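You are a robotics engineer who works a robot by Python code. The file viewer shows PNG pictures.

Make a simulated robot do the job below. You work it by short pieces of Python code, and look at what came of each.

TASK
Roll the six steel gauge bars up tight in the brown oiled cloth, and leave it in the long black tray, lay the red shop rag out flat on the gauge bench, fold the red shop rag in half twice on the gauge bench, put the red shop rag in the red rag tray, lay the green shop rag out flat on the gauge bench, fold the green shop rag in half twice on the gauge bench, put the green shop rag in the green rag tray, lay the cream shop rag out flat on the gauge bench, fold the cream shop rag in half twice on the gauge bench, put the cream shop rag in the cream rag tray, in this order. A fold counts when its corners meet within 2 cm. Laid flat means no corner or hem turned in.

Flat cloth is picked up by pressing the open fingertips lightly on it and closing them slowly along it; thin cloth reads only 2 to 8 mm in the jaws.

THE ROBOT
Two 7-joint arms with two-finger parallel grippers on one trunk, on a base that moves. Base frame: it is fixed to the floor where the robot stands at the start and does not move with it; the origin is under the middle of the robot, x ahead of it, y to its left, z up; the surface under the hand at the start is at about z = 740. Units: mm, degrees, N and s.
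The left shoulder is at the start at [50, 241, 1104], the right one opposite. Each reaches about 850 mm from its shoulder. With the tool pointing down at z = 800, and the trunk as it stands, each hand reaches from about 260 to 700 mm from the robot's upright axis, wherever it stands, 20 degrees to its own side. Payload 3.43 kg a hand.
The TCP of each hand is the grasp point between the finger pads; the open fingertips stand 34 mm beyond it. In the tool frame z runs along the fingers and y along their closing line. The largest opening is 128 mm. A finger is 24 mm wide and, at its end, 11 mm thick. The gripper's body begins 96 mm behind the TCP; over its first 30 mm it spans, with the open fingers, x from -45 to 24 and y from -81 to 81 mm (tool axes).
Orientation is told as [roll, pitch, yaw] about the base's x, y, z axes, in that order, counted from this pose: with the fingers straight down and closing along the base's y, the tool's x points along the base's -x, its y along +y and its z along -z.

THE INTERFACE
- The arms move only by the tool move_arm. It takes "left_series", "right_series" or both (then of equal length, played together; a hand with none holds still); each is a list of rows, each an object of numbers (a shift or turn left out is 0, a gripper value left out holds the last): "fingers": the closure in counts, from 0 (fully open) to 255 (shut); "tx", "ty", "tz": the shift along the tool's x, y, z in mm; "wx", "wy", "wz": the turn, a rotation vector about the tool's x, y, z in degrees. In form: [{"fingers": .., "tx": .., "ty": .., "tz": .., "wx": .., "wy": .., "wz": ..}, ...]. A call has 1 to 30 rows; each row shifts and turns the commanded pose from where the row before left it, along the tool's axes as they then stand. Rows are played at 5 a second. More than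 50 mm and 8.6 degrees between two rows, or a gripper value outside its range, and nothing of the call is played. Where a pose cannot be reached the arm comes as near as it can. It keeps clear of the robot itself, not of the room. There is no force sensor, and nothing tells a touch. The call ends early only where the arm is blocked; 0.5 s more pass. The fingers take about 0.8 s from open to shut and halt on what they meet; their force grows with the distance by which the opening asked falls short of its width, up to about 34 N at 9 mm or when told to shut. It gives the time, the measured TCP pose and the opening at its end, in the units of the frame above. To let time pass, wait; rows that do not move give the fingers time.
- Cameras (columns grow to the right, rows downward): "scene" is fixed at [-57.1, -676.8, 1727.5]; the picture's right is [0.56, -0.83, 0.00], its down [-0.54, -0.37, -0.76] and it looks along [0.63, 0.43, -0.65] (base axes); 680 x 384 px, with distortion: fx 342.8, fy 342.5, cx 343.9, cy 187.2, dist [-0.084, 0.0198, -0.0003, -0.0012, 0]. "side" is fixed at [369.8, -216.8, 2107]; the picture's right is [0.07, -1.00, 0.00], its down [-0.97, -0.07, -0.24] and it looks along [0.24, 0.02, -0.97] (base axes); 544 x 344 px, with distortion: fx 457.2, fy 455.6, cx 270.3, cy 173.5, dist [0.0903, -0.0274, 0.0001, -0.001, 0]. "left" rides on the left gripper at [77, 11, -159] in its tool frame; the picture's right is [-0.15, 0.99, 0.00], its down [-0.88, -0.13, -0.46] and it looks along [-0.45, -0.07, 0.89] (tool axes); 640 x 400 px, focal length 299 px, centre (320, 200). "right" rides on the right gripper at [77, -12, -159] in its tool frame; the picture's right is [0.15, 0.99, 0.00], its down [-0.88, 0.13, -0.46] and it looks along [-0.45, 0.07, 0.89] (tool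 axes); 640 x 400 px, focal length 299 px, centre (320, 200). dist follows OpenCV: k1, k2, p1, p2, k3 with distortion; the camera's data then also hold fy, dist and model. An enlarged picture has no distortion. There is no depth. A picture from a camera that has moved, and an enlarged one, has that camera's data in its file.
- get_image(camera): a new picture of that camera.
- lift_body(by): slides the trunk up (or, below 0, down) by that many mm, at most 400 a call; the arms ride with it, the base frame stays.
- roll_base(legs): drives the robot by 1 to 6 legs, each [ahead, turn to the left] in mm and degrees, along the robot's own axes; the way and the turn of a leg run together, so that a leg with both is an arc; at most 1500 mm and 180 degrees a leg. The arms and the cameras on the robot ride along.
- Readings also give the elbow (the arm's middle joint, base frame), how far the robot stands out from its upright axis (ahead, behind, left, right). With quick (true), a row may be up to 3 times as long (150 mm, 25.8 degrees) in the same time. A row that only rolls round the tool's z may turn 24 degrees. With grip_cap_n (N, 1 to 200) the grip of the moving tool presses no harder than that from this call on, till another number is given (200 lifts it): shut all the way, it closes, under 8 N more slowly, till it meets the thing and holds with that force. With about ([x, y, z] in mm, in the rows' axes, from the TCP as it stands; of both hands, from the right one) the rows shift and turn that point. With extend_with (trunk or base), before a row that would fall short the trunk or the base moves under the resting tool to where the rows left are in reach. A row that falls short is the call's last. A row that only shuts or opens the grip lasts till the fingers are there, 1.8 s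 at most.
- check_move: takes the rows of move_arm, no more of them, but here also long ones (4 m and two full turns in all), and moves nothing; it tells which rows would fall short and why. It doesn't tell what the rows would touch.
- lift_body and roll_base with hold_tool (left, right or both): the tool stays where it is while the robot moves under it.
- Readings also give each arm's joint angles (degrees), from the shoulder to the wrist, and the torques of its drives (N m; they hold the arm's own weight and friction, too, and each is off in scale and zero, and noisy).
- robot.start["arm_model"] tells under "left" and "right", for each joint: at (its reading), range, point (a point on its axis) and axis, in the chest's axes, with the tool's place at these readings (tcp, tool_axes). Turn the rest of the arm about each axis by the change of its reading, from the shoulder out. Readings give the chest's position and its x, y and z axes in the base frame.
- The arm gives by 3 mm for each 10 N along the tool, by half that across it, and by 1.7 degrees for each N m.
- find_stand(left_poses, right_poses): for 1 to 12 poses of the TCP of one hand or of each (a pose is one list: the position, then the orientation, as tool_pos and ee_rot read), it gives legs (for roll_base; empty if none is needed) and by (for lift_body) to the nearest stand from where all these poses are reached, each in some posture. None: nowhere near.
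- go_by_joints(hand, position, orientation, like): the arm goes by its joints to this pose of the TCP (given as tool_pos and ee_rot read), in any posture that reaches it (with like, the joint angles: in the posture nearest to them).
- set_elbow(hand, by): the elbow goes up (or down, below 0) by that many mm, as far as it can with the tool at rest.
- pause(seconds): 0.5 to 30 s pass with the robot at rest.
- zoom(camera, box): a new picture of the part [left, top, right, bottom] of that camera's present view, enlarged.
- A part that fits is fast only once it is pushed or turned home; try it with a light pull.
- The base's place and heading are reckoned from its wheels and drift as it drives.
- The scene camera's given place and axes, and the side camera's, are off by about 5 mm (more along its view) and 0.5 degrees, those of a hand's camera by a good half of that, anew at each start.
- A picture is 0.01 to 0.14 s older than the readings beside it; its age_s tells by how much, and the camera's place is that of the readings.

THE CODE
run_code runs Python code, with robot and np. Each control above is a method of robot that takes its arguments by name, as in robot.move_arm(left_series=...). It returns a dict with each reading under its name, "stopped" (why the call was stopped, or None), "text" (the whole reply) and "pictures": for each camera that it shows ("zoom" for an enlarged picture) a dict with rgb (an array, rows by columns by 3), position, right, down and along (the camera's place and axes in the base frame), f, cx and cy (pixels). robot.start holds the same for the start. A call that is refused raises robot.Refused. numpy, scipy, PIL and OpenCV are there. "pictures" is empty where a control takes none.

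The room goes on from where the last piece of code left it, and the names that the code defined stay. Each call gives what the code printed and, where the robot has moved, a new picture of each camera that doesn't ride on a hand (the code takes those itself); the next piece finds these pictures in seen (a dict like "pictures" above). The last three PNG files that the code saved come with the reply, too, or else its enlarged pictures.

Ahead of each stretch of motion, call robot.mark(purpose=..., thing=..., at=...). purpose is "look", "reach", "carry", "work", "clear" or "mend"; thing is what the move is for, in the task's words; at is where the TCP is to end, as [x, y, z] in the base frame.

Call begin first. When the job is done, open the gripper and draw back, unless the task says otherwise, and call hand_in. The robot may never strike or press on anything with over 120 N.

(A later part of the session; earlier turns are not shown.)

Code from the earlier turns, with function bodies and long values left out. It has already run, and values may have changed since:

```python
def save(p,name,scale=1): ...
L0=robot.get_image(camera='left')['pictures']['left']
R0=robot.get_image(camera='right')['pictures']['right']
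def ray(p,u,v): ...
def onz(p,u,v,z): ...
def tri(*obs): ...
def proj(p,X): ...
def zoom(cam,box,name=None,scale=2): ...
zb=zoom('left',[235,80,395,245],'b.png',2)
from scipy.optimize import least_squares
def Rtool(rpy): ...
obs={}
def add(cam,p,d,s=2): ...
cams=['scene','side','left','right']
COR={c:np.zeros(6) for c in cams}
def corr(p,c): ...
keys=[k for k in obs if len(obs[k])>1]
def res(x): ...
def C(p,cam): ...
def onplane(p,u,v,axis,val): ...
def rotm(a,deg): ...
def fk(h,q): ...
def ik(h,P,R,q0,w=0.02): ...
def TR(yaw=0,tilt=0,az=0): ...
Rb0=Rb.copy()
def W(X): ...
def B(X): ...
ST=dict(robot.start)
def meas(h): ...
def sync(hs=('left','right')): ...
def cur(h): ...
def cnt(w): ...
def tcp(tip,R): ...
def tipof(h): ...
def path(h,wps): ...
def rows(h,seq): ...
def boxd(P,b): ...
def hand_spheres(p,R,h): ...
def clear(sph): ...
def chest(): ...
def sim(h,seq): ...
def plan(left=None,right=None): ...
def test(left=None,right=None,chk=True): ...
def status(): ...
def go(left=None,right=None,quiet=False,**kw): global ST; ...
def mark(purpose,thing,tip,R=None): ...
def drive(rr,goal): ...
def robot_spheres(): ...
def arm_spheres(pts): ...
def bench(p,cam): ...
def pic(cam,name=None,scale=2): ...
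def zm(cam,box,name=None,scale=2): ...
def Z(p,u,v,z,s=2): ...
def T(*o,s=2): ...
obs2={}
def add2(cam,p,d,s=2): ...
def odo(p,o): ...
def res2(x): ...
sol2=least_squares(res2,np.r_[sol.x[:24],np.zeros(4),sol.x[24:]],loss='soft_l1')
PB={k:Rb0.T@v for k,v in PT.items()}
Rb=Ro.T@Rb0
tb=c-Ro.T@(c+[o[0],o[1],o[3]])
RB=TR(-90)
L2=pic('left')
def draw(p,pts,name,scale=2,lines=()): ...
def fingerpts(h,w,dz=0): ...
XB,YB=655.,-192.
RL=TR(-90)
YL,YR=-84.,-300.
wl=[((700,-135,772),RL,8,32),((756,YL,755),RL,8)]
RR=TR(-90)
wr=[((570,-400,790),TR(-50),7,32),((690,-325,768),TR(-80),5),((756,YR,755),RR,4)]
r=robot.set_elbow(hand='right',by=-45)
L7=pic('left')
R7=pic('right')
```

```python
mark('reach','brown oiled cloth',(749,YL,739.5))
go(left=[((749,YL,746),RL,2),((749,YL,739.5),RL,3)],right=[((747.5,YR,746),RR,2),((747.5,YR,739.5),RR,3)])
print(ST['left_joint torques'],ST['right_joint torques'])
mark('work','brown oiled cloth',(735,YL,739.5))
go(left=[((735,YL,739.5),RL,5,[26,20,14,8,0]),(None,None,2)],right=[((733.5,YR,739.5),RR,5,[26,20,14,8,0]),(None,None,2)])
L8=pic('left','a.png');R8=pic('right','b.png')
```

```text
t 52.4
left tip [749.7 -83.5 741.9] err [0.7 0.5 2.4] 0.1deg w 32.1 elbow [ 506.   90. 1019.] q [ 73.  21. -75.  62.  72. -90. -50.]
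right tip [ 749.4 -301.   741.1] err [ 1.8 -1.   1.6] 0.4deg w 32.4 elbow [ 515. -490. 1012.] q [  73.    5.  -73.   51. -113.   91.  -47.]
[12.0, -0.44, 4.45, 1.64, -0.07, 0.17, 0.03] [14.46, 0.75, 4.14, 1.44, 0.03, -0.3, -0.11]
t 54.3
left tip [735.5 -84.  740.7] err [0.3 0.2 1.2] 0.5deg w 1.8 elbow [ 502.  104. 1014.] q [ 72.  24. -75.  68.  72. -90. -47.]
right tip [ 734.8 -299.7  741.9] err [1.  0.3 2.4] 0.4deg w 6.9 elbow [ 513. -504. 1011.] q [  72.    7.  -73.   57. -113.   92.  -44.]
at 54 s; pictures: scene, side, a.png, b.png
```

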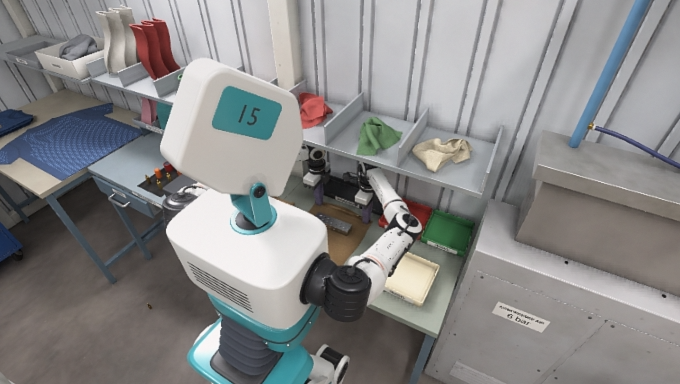

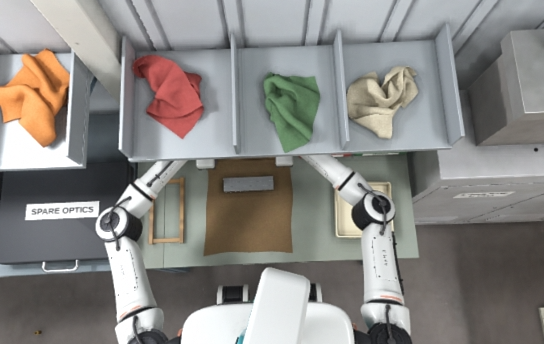

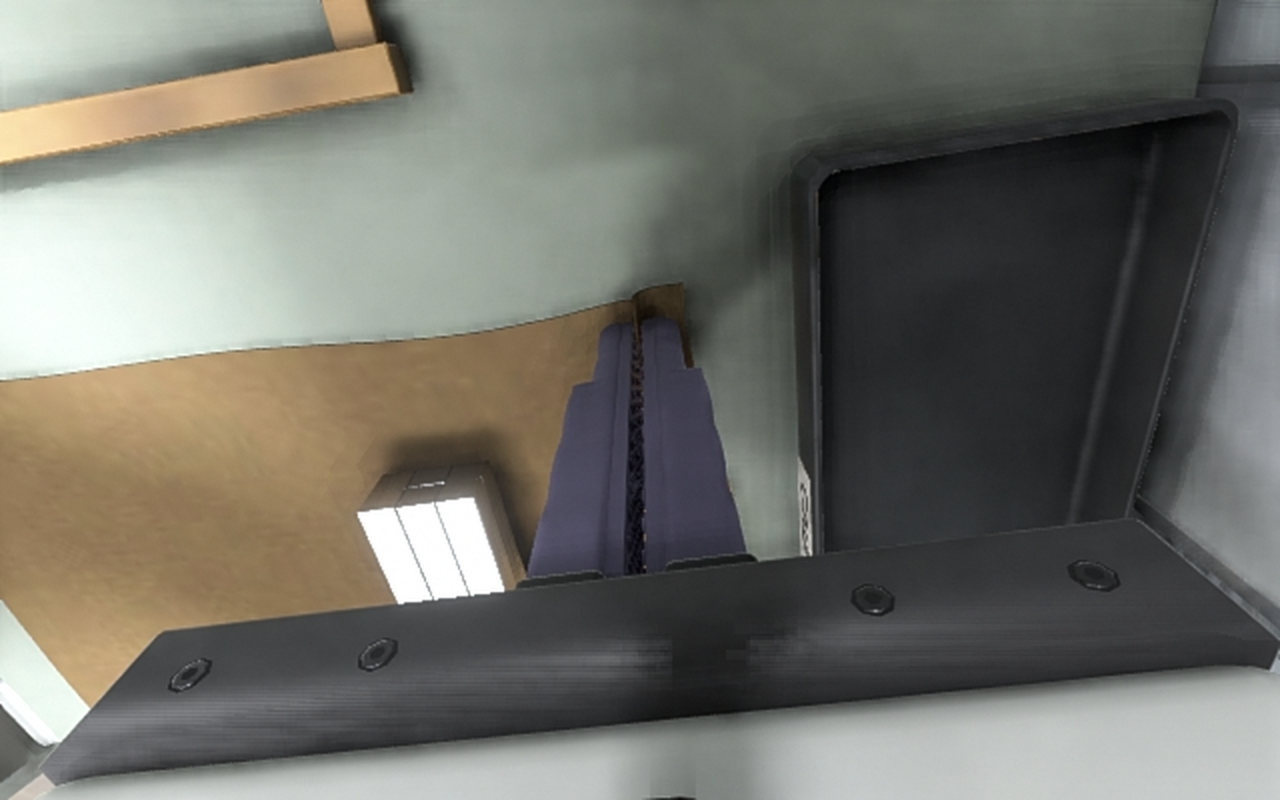

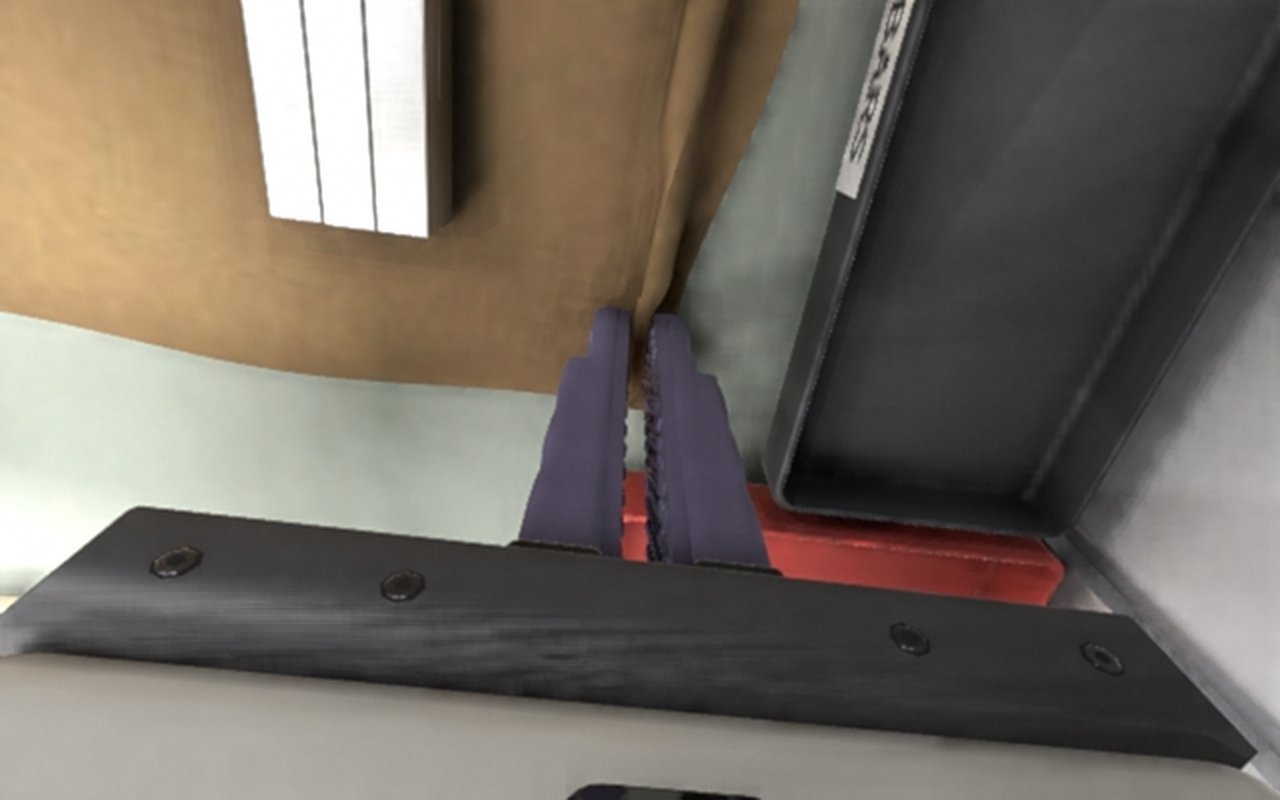

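```python
def arcw(Y,yaw=-90): return [((729,Y,760),TR(yaw,8,0),3),((706,Y,779),TR(yaw,22,0),3),((675,Y,783),TR(yaw,38,0),3),((645,Y,772),TR(yaw,52,0),4)]
wl,wr=arcw(YL),arcw(YR)
test(left=wl,right=wr)
```

```text
sim left ik err 0.0 clearance (31, 'shelf', 29, 4) q end [ 52.  48. -89. 133.   0. -86.  -0.] j4 73.0 133.0 |j6| 89.0 |j7| 45.0
 sim right ik err 0.0 clearance (31, 'shelf', 8, 4) q end [  78.   20. -114.  123. -164.   94.   25.] j4 63.0 123.0 |j6| 95.0 |j7| 40.0
  left 13 rows, max step 13.8 mm 5.3 deg
  right 13 rows, max step 13.8 mm 5.3 deg
  hand-hand gap (62, 0)
   every row is in reach
at 54 s; pictures: scene, side
```

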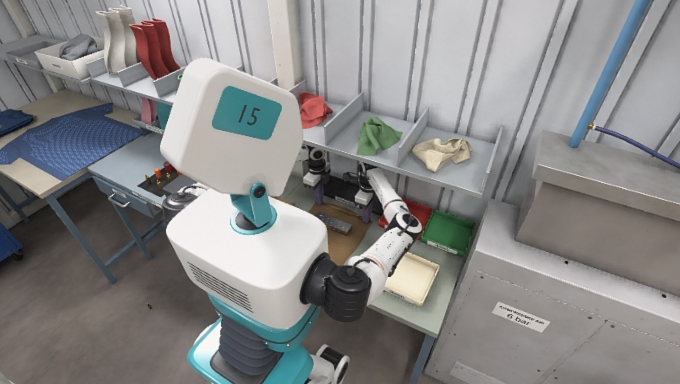

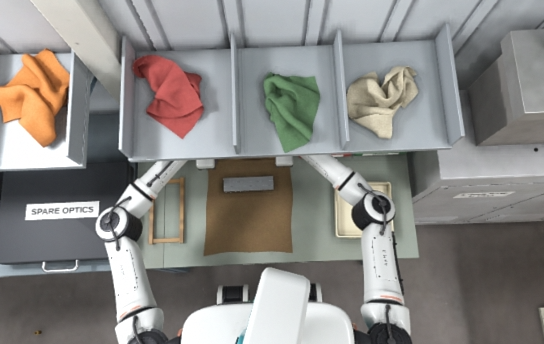

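```python
def arcw(Y,yaw=-90): return [((729,Y,760),TR(yaw,7,0),3),((706,Y,779),TR(yaw,18,0),3),((675,Y,783),TR(yaw,31,0),3),((645,Y,772),TR(yaw,42,0),4)]
mark('work','brown oiled cloth',(645,YL,772))
go(left=arcw(YL),right=arcw(YR))
L9=pic('left','a.png');R9=pic('right','b.png');z=zm('side',[190,150,310,226],'c.png')
```

```text
t 57.4
left tip [645.2 -84.1 772.6] err [ 0.3 -0.2  0.6] 0.1deg w 1.8 elbow [416. 208. 988.] q [ 59.  47. -87. 131.  20. -85.  -4.]
right tip [ 645.3 -301.   772.7] err [ 0.2 -1.   0.7] 0.1deg w 6.9 elbow [ 475. -599.  975.] q [  64.   26.  -92.  122. -159.   94.    3.]
at 58 s; pictures: scene, side, a.png, b.png, c.png
```

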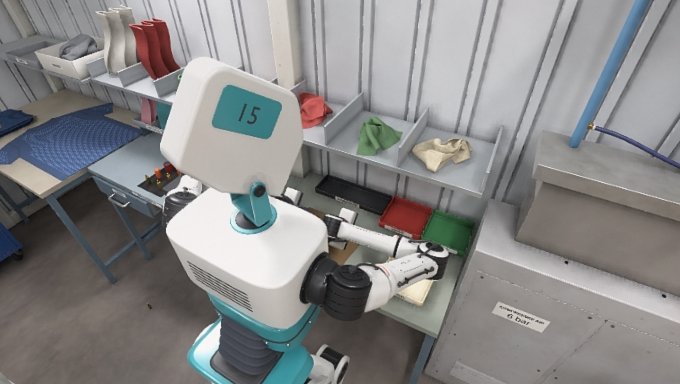

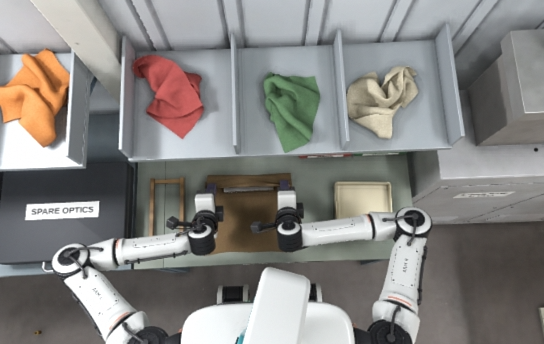

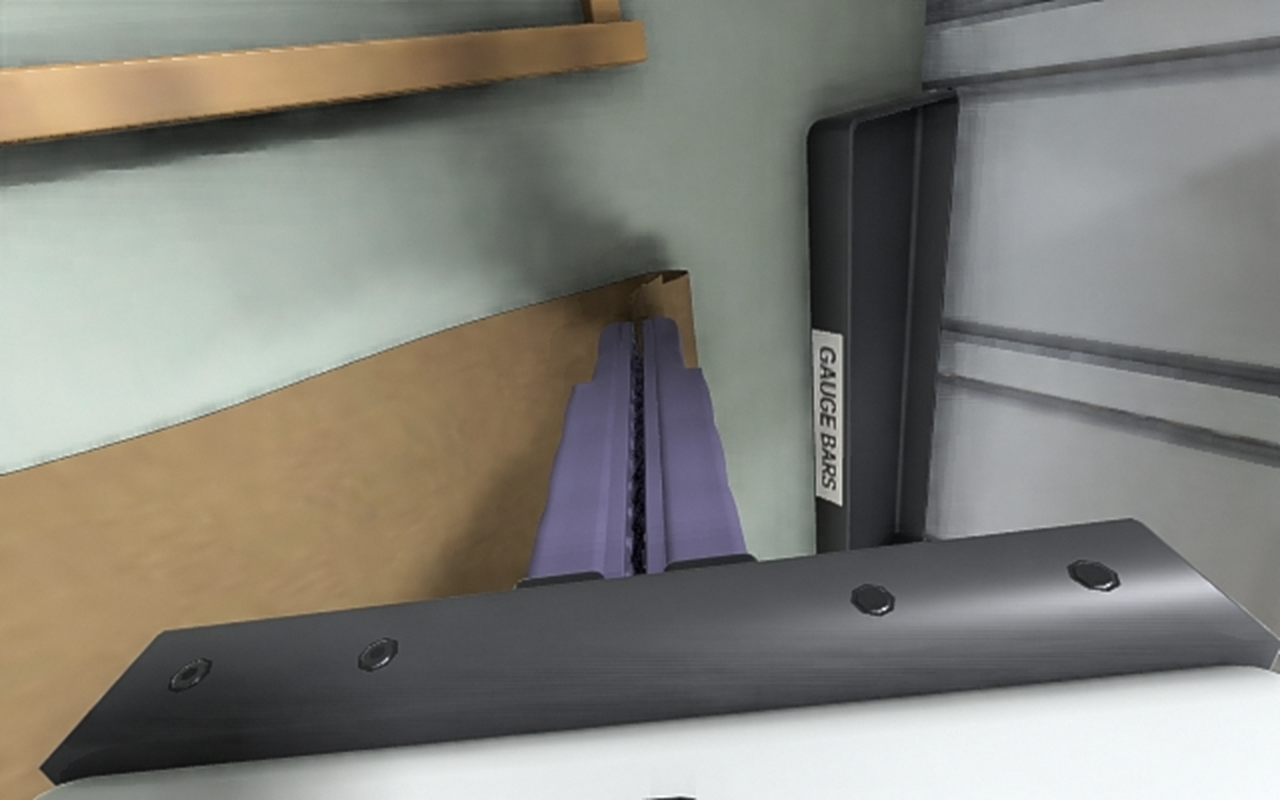

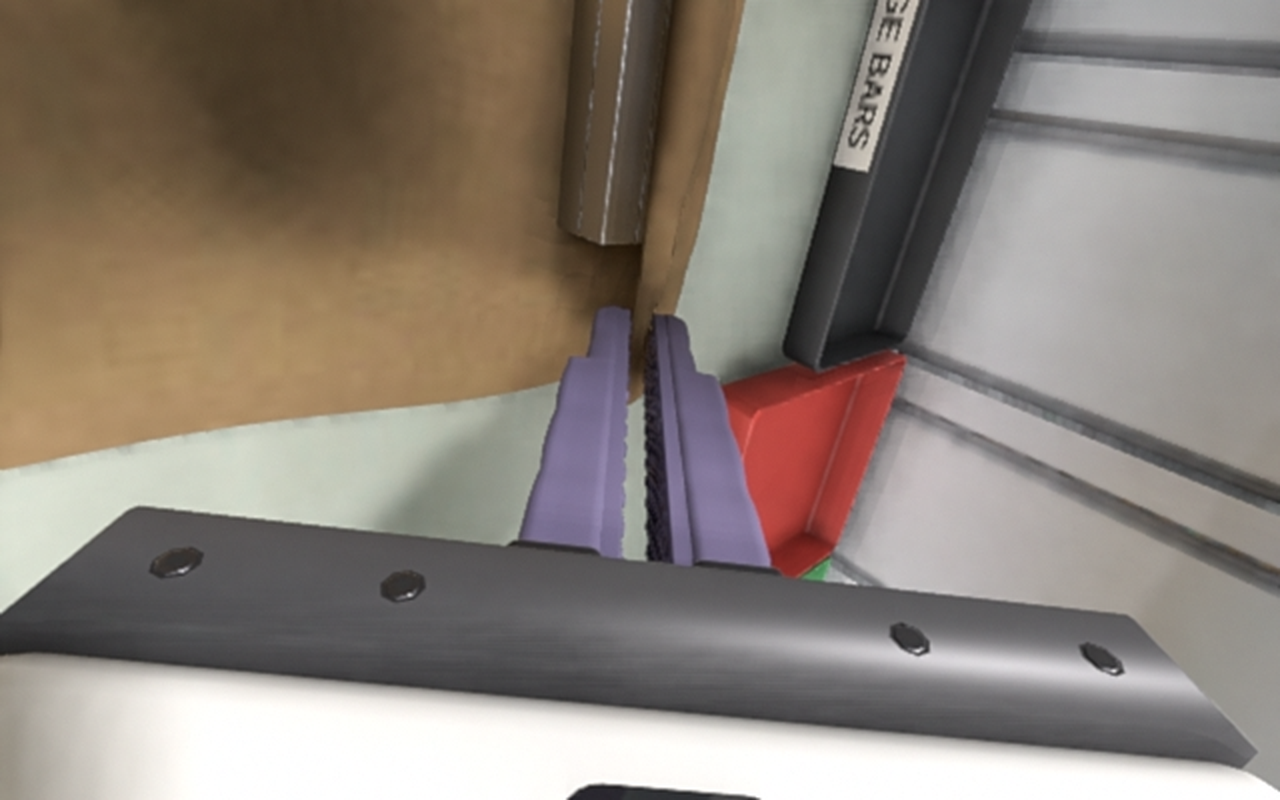

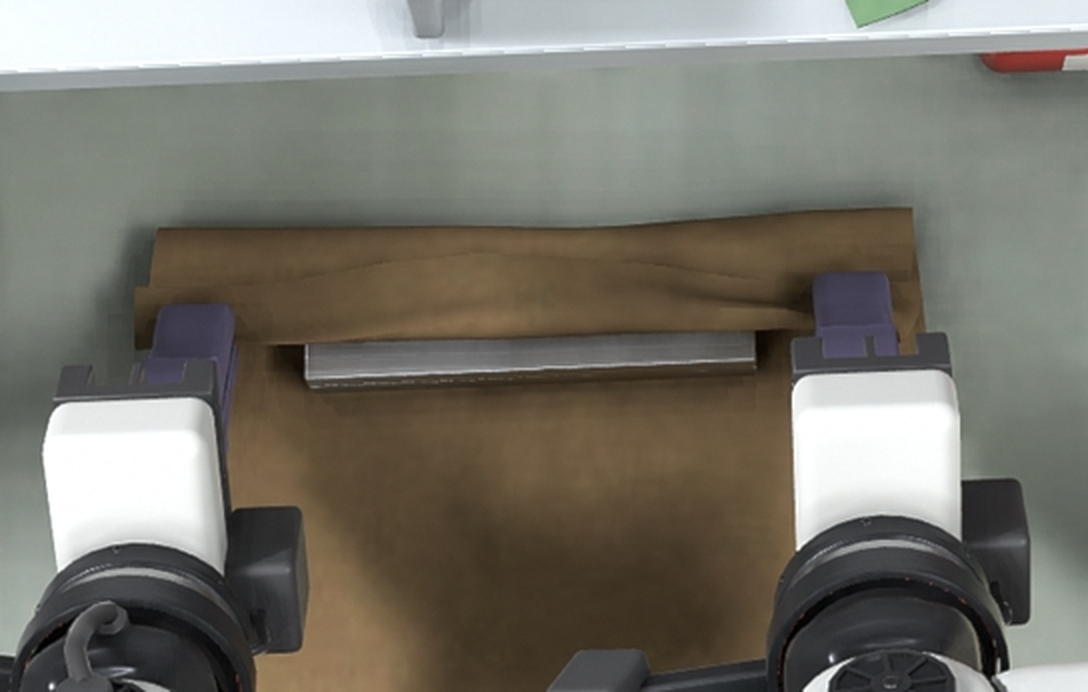

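```python
for n,u,v,zz in [('bar near top L',306,380,765),('bar near top R',755,365,765),('apex mid',530,338,772),('hem mid',490,252,772),('far bound mid',530,228,758),('far L',160,228,758),('far R',910,208,758),('upper finger R',850,272,800)]:
    print(n,Z(z,u,v,zz))
print('bars by right cam',Z(R9,603,244,765),Z(R9,558,228,742))
zz1=zm('left',[280,110,380,190],'a.png');zz2=zm('right',[260,0,400,215],'b.png')
```

```text
bar near top L [ 628.7 -118.9  765. ]
bar near top R [ 628.1 -268.8  765. ]
apex mid [ 638.7 -194.3  772. ]
hem mid [ 668.6 -181.7  772. ]
far bound mid [ 679.9 -194.7  758. ]
far L [684.6 -69.5 758. ]
far R [ 681.9 -323.5  758. ]
upper finger R [ 650.6 -300.7  800. ]
bars by right cam [ 629.5 -265.7  765. ] [ 628.8 -266.4  742. ]
at 58 s; pictures: a.png, b.png
```

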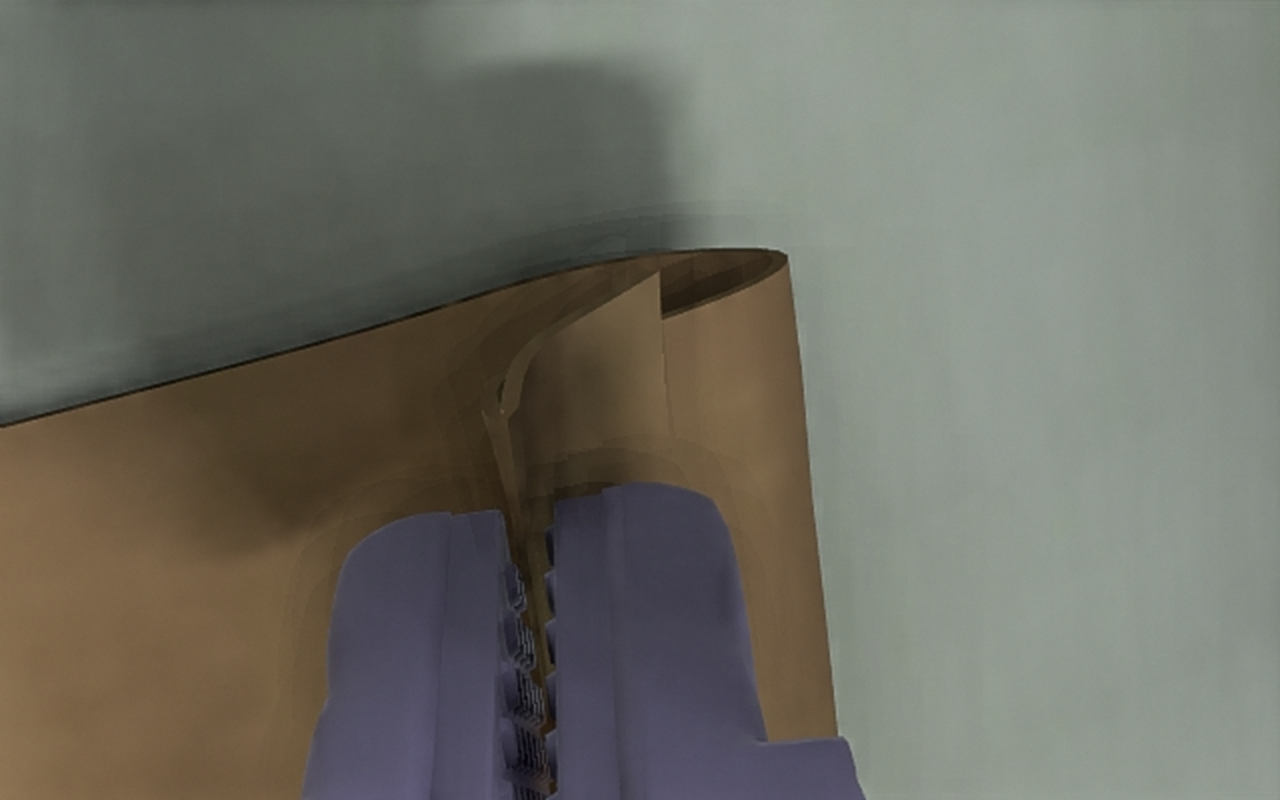

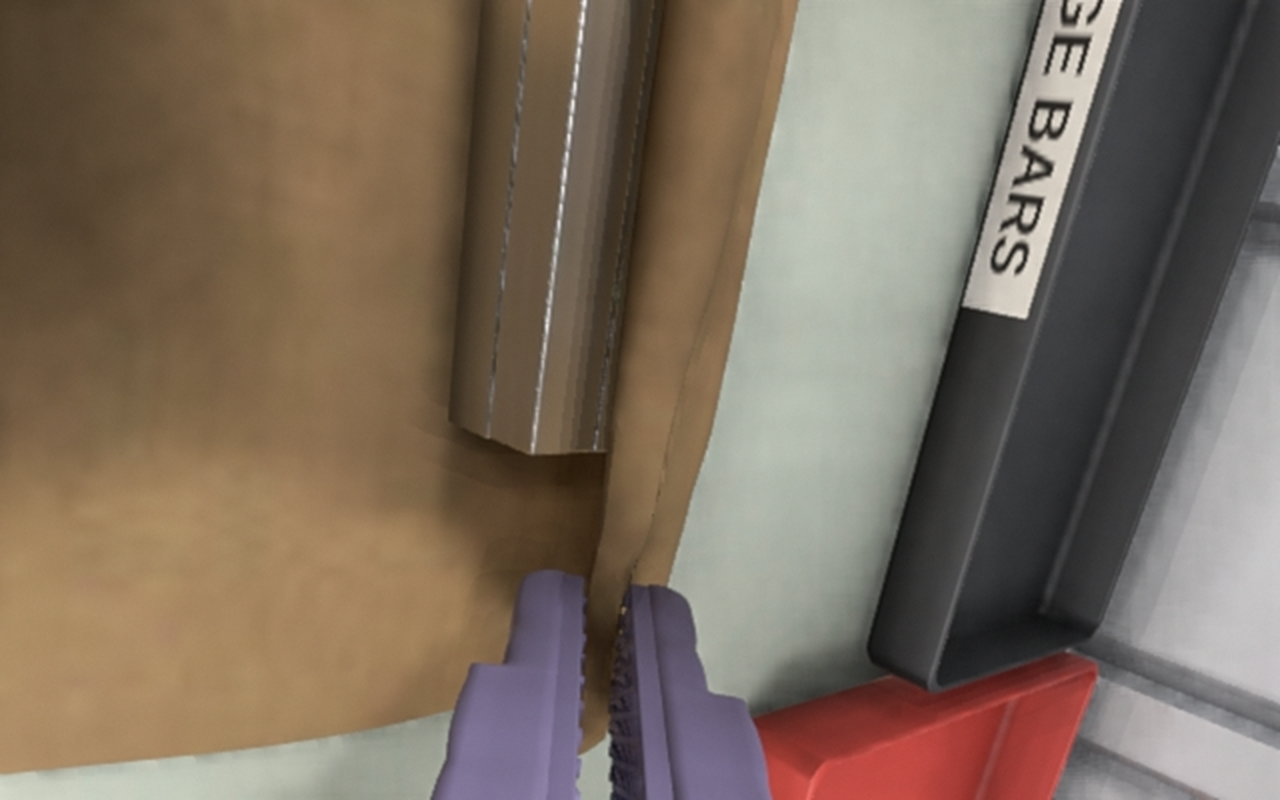

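```python
print('R7',Z(R7,232,196,765),Z(R7,380,217,765))
print('R8',Z(R8,271,217,765),Z(R8,429,238,765))
print('L8',Z(L8,358,513,765),Z(L8,475,498,765))
print('L8 corner',Z(L8,683,284,742),'R8 hem',Z(R8,797,10,742))
sd=bench(seen['side'],'side');print(Z(sd,204,255,741,1),Z(sd,292,252,741,1))
zs=zm('side',[180,200,320,288],'a.png')
```

```text
R7 [ 631.  -266.5  765. ] [ 673.2 -266.1  765. ]
R8 [ 629.4 -267.2  765. ] [ 671.6 -266.8  765. ]
L8 [ 629.3 -118.2  765. ] [ 670.9 -118.2  765. ]
L8 corner [750.3 -61.6 742. ] R8 hem [ 763.1 -197.7  742. ]
[444.3 -56.  741. ] [ 442.8 -317.1  741. ]
at 58 s; pictures: a.png
```

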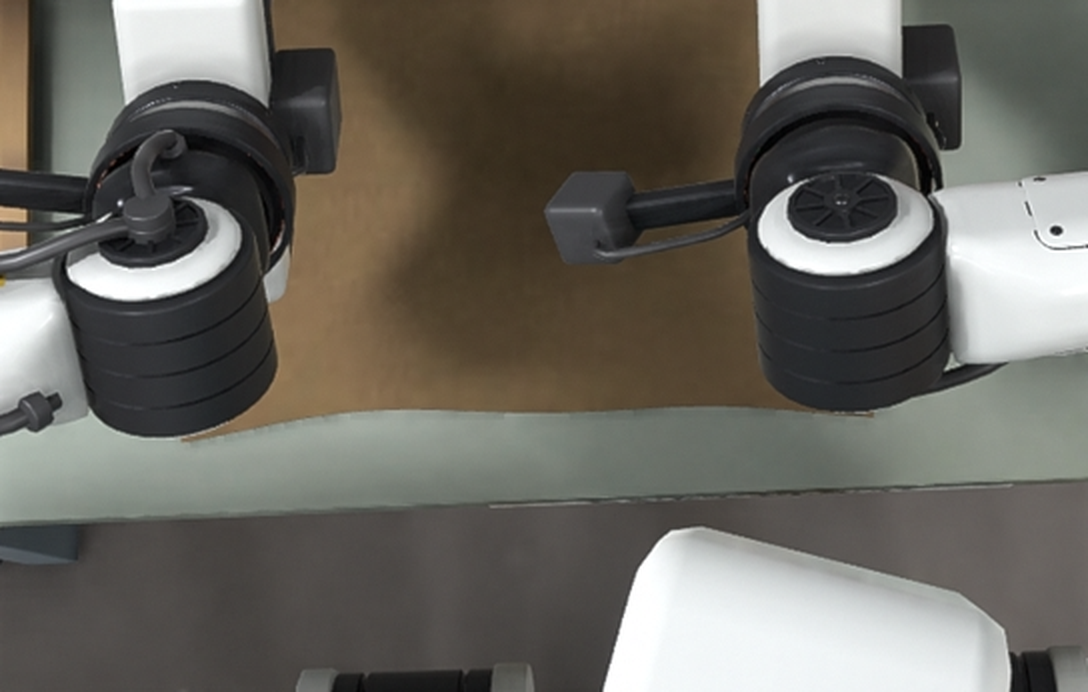

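```python
def toolcam(h,p,rd):
    t,R=np.array(rd[h+'_tool_pos']),Rtool(rd[h+'_ee_rot']);q=dict(p);q['position']=R.T@(p['position']-t)
    for k in('right','down','along'): q[k]=R.T@p[k]
    return q
TC={}
for h,ps in(('left',[(L0,robot.start),(L9['raw'],ST)]),('right',[(R0,robot.start),(R9['raw'],ST)])):
    qs=[toolcam(h,p,rd) for p,rd in ps];q=dict(qs[0])
    for k in('position','right','down','along'): q[k]=np.mean([x[k] for x in qs],0)
    q['position']=(2*q['position']+2*np.array([77,11 if h=='left' else -12,-159]))/4
    TC[h]=q;print(h,[x['position'] for x in qs])
def tz(h,z): q=dict(TC[h]);q.update({k:z[k] for k in('f','cx','cy')});return q
FO=[('left',TC['left'],128,1,1,834,293),('left',TC['left'],128,1,-1,448,349),('left',TC['left'],128,-1,1,836,349),('left',TC['left'],128,-1,-1,467,408),
('left',tz('left',zz1),1.8,1,-1,498,511),('left',tz('left',zz1),1.8,1,1,555,500),('left',tz('left',zb),128,1,-1,201,458),('left',tz('left',zb),128,-1,-1,247,603),('left',tz('left',zb),128,1,1,1136,322),('left',tz('left',zb),128,-1,1,1138,470),
('right',TC['right'],128,1,-1,443,284),('right',TC['right'],128,1,1,836,340),('right',TC['right'],128,-1,-1,444,347),('right',TC['right'],128,-1,1,815,398),('right',tz('right',zz2),6.9,1,-1,585,576),('right',tz('right',zz2),6.9,1,1,633,585)]
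add2('left',L2,{'1LN':(492,130),'1LF':(533,123),'2LN':(594,112),'2LF':(636,105),'3LN':(697,94),'3LF':(741,87),'4LN':(803,76),'4LF':(849,69),'1RN':(583,506),'1RF':(613,502),'2RN':(660,497),'2RF':(689,494),'3RN':(737,487),'3RF':(767,484),'bNL':(276,106),'cNL':(497,543),'cFL':(1202,475)})
add2('left',L7,{'cFL':(686,270),'pLN':(329,494)});add2('left',L8,{'pLN':(358,513)})
add2('right',R7,{'pRN':(232,196),'pRF':(380,217)});add2('right',R8,{'pRN':(271,217),'pRF':(429,238)});add2('right',R9,{'pRN':(603,244)})
add('side',z['raw'],{'pLN':(306,380),'pRN':(755,365)})
keys2=keys+['pLN','pRN','pRF']
def res3(x):
    Cc={c:x[6*i:6*i+6] for i,c in enumerate(cams)};o=x[24:28];a,b,zt=x[28:31];X=x[31:].reshape(-1,3);r=list(o/[10,10,2,1])+[(a-12)/1,(b-1)/2,(zt-34)/1]
    for c in cams: r+=list(Cc[c]/([5,5,10,.5,.5,.5] if c in('scene','side') else [3,3,4,.3,.3,.3]))
    for h,p,w,sx,sy,u,v in FO: r+=list(proj(corr(p,Cc[h]),[a*sx,sy*(w/2+b),zt])-[u/2,v/2])
    for k,P in zip(keys2,X):
        for c,p,u,v in obs.get(k,[]): r+=list(proj(corr(p,Cc[c]),P)-[u,v])
        for c,p,u,v in obs2.get(k,[]): r+=list((proj(odo(corr(p,Cc[c]),o),P)-[u,v])/1.5)
        if k in('cNL','cNR','cFL'): r.append((P[2]-741)/1)
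        if k in('bNL','bNR'): r.append((P[2]-740)/1)
    return np.array(r)
x0=np.r_[sol2.x[:28],12,1,34,sol2.x[28:],Rb0@[629,-118,765],Rb0@[629,-267,765],Rb0@[671,-267,765]]
sol3=least_squares(res3,x0,loss='soft_l1',max_nfev=25)
for i,c in enumerate(cams): print(c,np.round(sol3.x[6*i:6*i+6],2).tolist())
print(np.round(sol3.x[24:31],2).tolist(),'rms',np.sqrt(np.mean(sol3.fun**2)))
P3={k:Rb0.T@v for k,v in zip(keys2,sol3.x[31:].reshape(-1,3))}
for k in('1RN','1B','6LF','cNL','cNR','cFL','bNL','bNR','sFL','sFR','redN','pLN','pRN','pRF'): print(k,P3[k])
```

```text
left [array([  78. ,   11.8, -159.7]), array([  77.8,    9.6, -157.6])]
right [array([  77.2,  -10.4, -157.7]), array([  78.8,  -11.6, -159.3])]
scene [1.83, -1.76, 1.11, -0.12, -0.39, -0.07]
side [-1.04, -0.04, -14.2, 0.21, -0.34, -0.16]
left [0.4, -0.65, 1.01, 0.12, -0.26, 0.14]
right [0.16, 1.66, 2.61, -0.05, 0.01, 0.05]
[2.26, 3.64, -0.18, 0.15, 11.3, 1.05, 32.23] rms 0.6487468871545212
1RN [494.1 -19.7 763.7]
1B [493.7 -19.7 752.1]
6LF [672.1 130.8 764.1]
cNL [441.2 -53.2 740.7]
cNR [ 439.3 -317.1  741.9]
cFL [774.3 -60.9 741.3]
bNL [413.7 148.9 739.2]
bNR [ 415.5 -687.1  739.6]
sFL [ 637.3   59.1 1117.4]
sFR [ 638.1 -671.8 1121.1]
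redN [ 679.6  -62.1 1124.4]
pLN [ 629.9 -118.3  764.6]
pRN [ 629.7 -267.7  764.1]
pRF [ 666.8 -271.1  748.8]
at 58 s; pictures: none, as the robot has not moved
```

```python
def setframe(x):
    global Rb,tb,PB
    for i,c in enumerate(cams): COR[c]=x[6*i:6*i+6]
    o=x[24:28];Ro=rotm([0,0,1],o[2]);c=np.array([195,-222,0.])
    Rb=Ro.T@Rb0; tb=c-Ro.T@(c+[o[0],o[1],o[3]])
setframe(sol3.x);PB=P3
print(tipof('left'),tipof('right'))
yl,yr=tipof('left')[1],tipof('right')[1]
mark('work','brown oiled cloth',(631,yl,769))
go(left=[((631,yl,769),TR(-90,42,0),3)],right=[((631,yr,769),TR(-90,42,0),3)])
z=zm('side',[190,150,310,226],'a.png')
mark('clear','brown oiled cloth',(585,yl,765))
go(left=[(None,None,1,18),((612,yl,758),TR(-90,28,0),4),((585,yl,765),TR(-90,15,0),4)],right=[(None,None,1,22),((612,yr,758),TR(-90,28,0),4),((585,yr,765),TR(-90,15,0),4)])
z2_=zm('side',[190,150,310,226],'b.png');R10=pic('right','c.png')
```

```text
[644.2 -82.9 772.2] [ 644.2 -298.9  772.2]
t 58.6
left tip [631.7 -82.5 769.3] err [0.8 0.3 0.4] 0.3deg w 1.8 elbow [410. 215. 985.] q [ 58.  47. -87. 133.  18. -87.  -2.]
right tip [ 632.  -298.5  769.1] err [1.  0.3 0.1] 0.2deg w 6.9 elbow [ 484. -598.  995.] q [  69.   25.  -98.  123. -157.   94.    9.]
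t 61.2
left tip [586.6 -82.5 765.3] err [1.7 0.3 0.3] 0.2deg w 18.2 elbow [ 436.  205. 1010.] q [ 66.  45. -79. 125.  58. -91. -13.]
right tip [ 586.7 -299.8  763.9] err [ 1.6 -1.  -1.1] 0.2deg w 21.9 elbow [ 489. -595. 1007.] q [  71.   26.  -85.  116. -122.   94.   -3.]
at 61 s; pictures: scene, side, a.png, b.png, c.png
```

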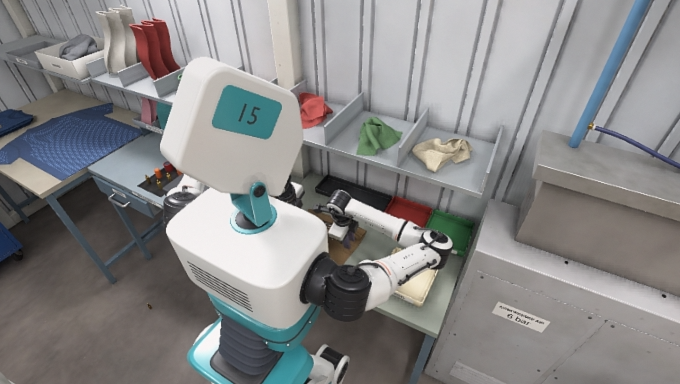

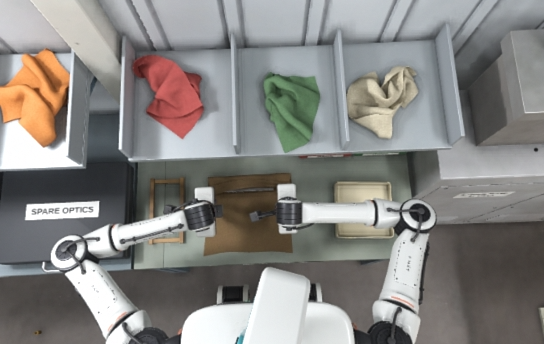

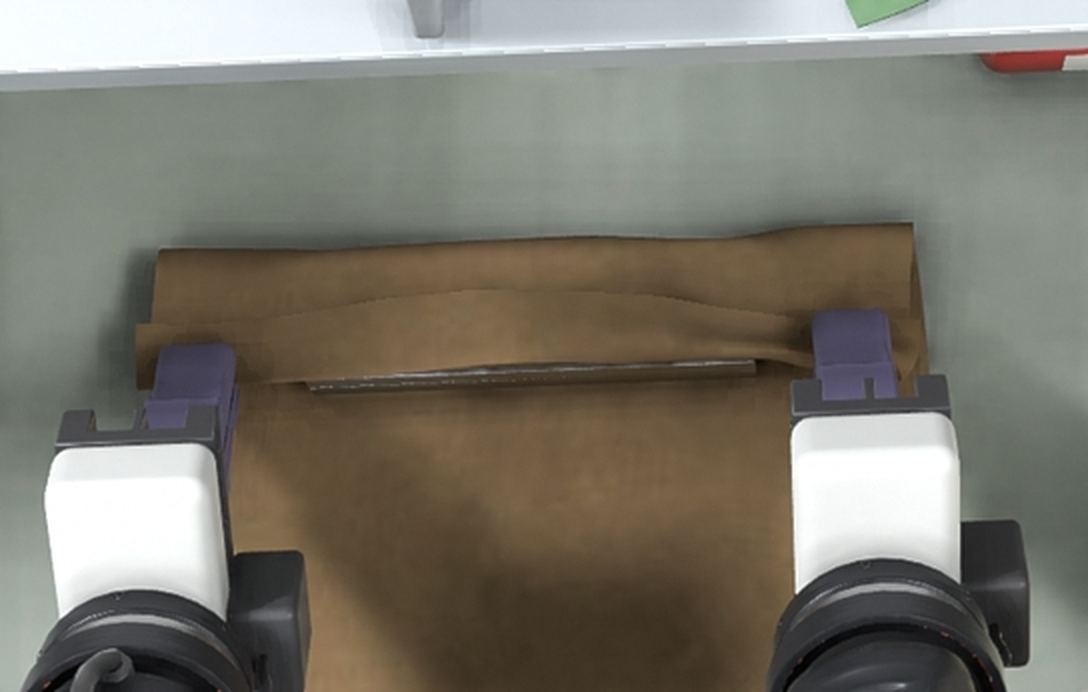

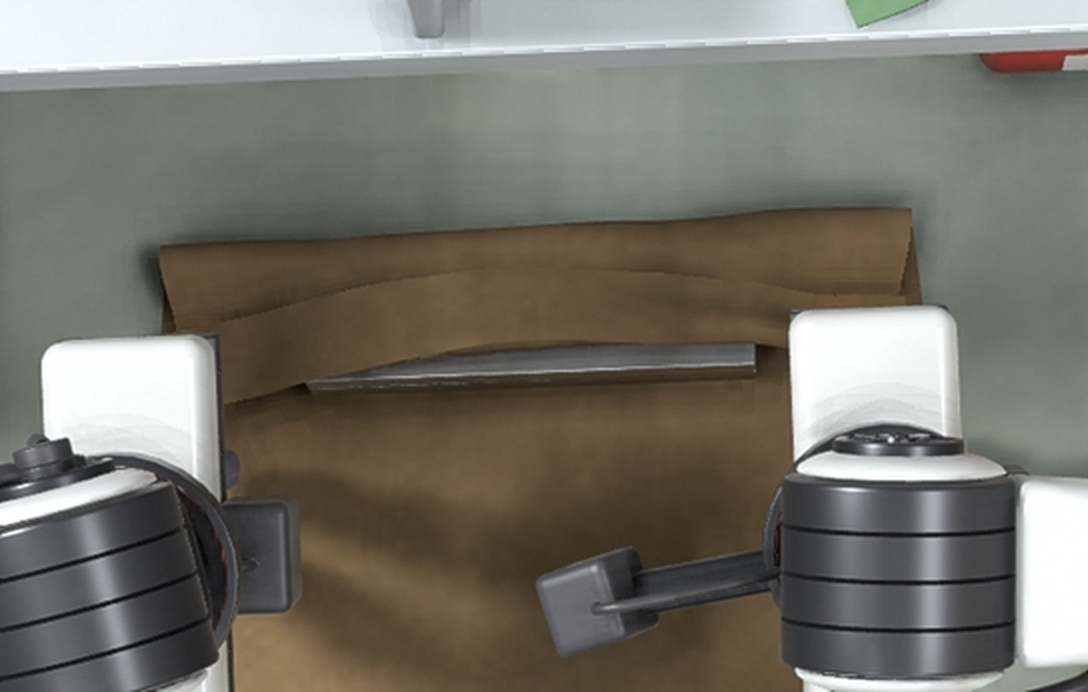

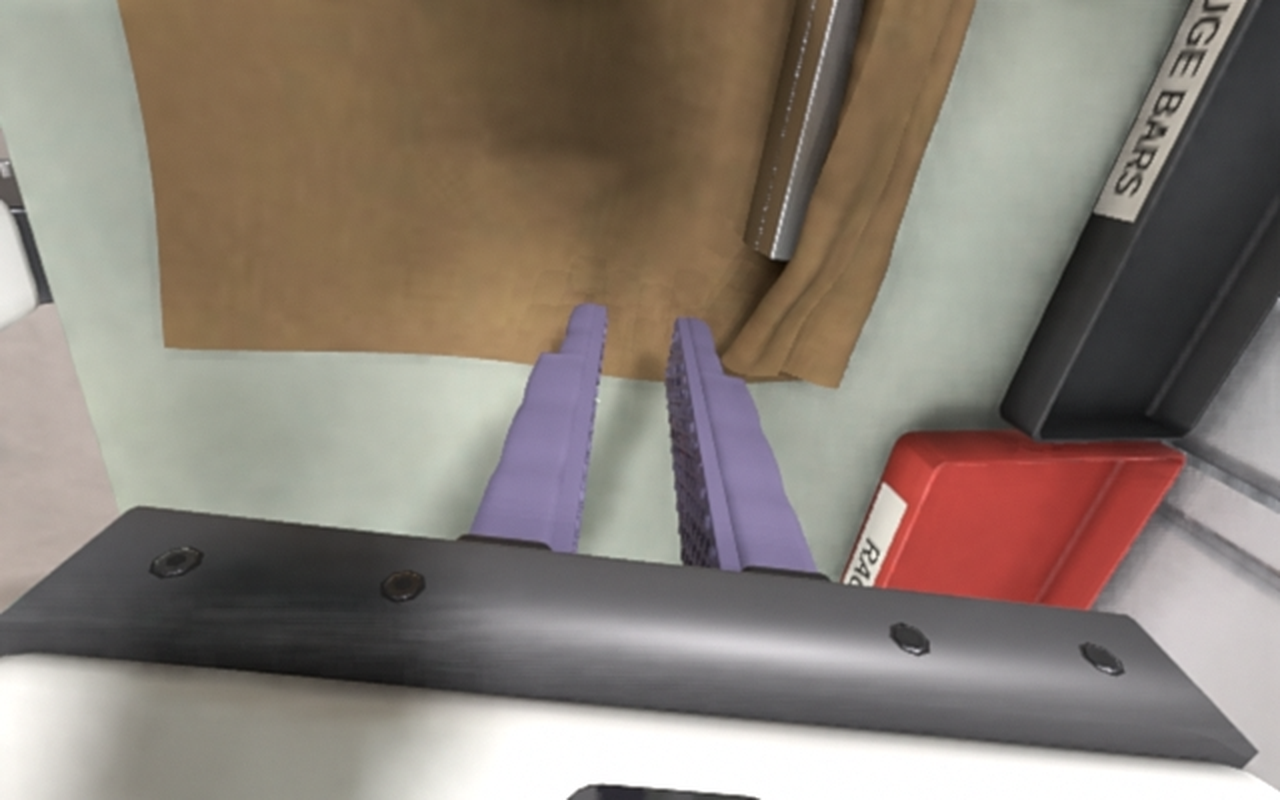

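```python
wl=[((630,-140,784),TR(-90,6,0),4,0),((664,-192,780),RL,4),((662,-192,768.5),RL,3),((622,-192,768),RL,6),((600,-192,764),RL,3)]
wr=[((520,-300,775),TR(-90,6,0),4,30),((452,-298,758),RR,7)]
test(left=wl,right=wr)
```

```text
sim left ik err 0.0 clearance (11, 'shelf', 29, 5) q end [ 70.  21. -77.  98.  72. -97. -16.] j4 82.0 121.0 |j6| 97.0 |j7| 27.0
 sim right ik err 0.0 clearance (78, 'compr', 19, 0) q end [  66.   25.  -84.  127. -110.  100.    9.] j4 116.0 127.0 |j6| 100.0 |j7| 9.0
  left 20 rows, max step 22.8 mm 2.2 deg
  right 20 rows, max step 18.0 mm 2.2 deg
  hand-hand gap (57, 0)
   every row is in reach
at 61 s; pictures: scene, side
```

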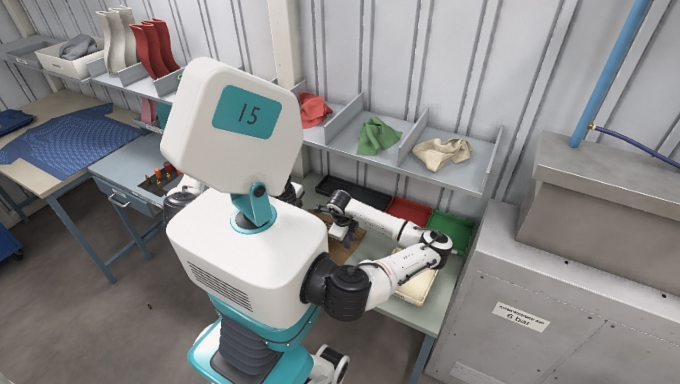

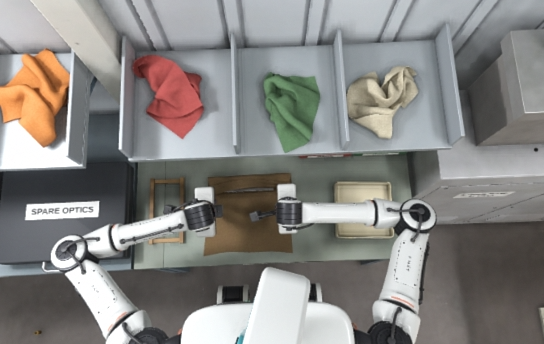

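```python
wl[0]=((628,-140,782),TR(-90,8,0),4,0)
mark('work','brown oiled cloth',(600,-192,764))
go(left=wl,right=wr)
L11=pic('left','a.png');z=zm('side',[190,150,310,226],'b.png');R11=pic('right','c.png')
```

```text
t 65.6
left tip [ 599.4 -191.9  763.9] err [-0.6  0.  -0.1] 0.1deg w 0.0 elbow [ 499.   88. 1005.] q [ 70.  21. -78.  98.  72. -97. -16.]
right tip [ 451.7 -297.8  758.8] err [-0.3  0.2  0.8] 0.2deg w 29.8 elbow [ 481. -597.  988.] q [  66.   25.  -84.  127. -110.   99.    9.]
at 66 s; pictures: scene, side, a.png, b.png, c.png
```

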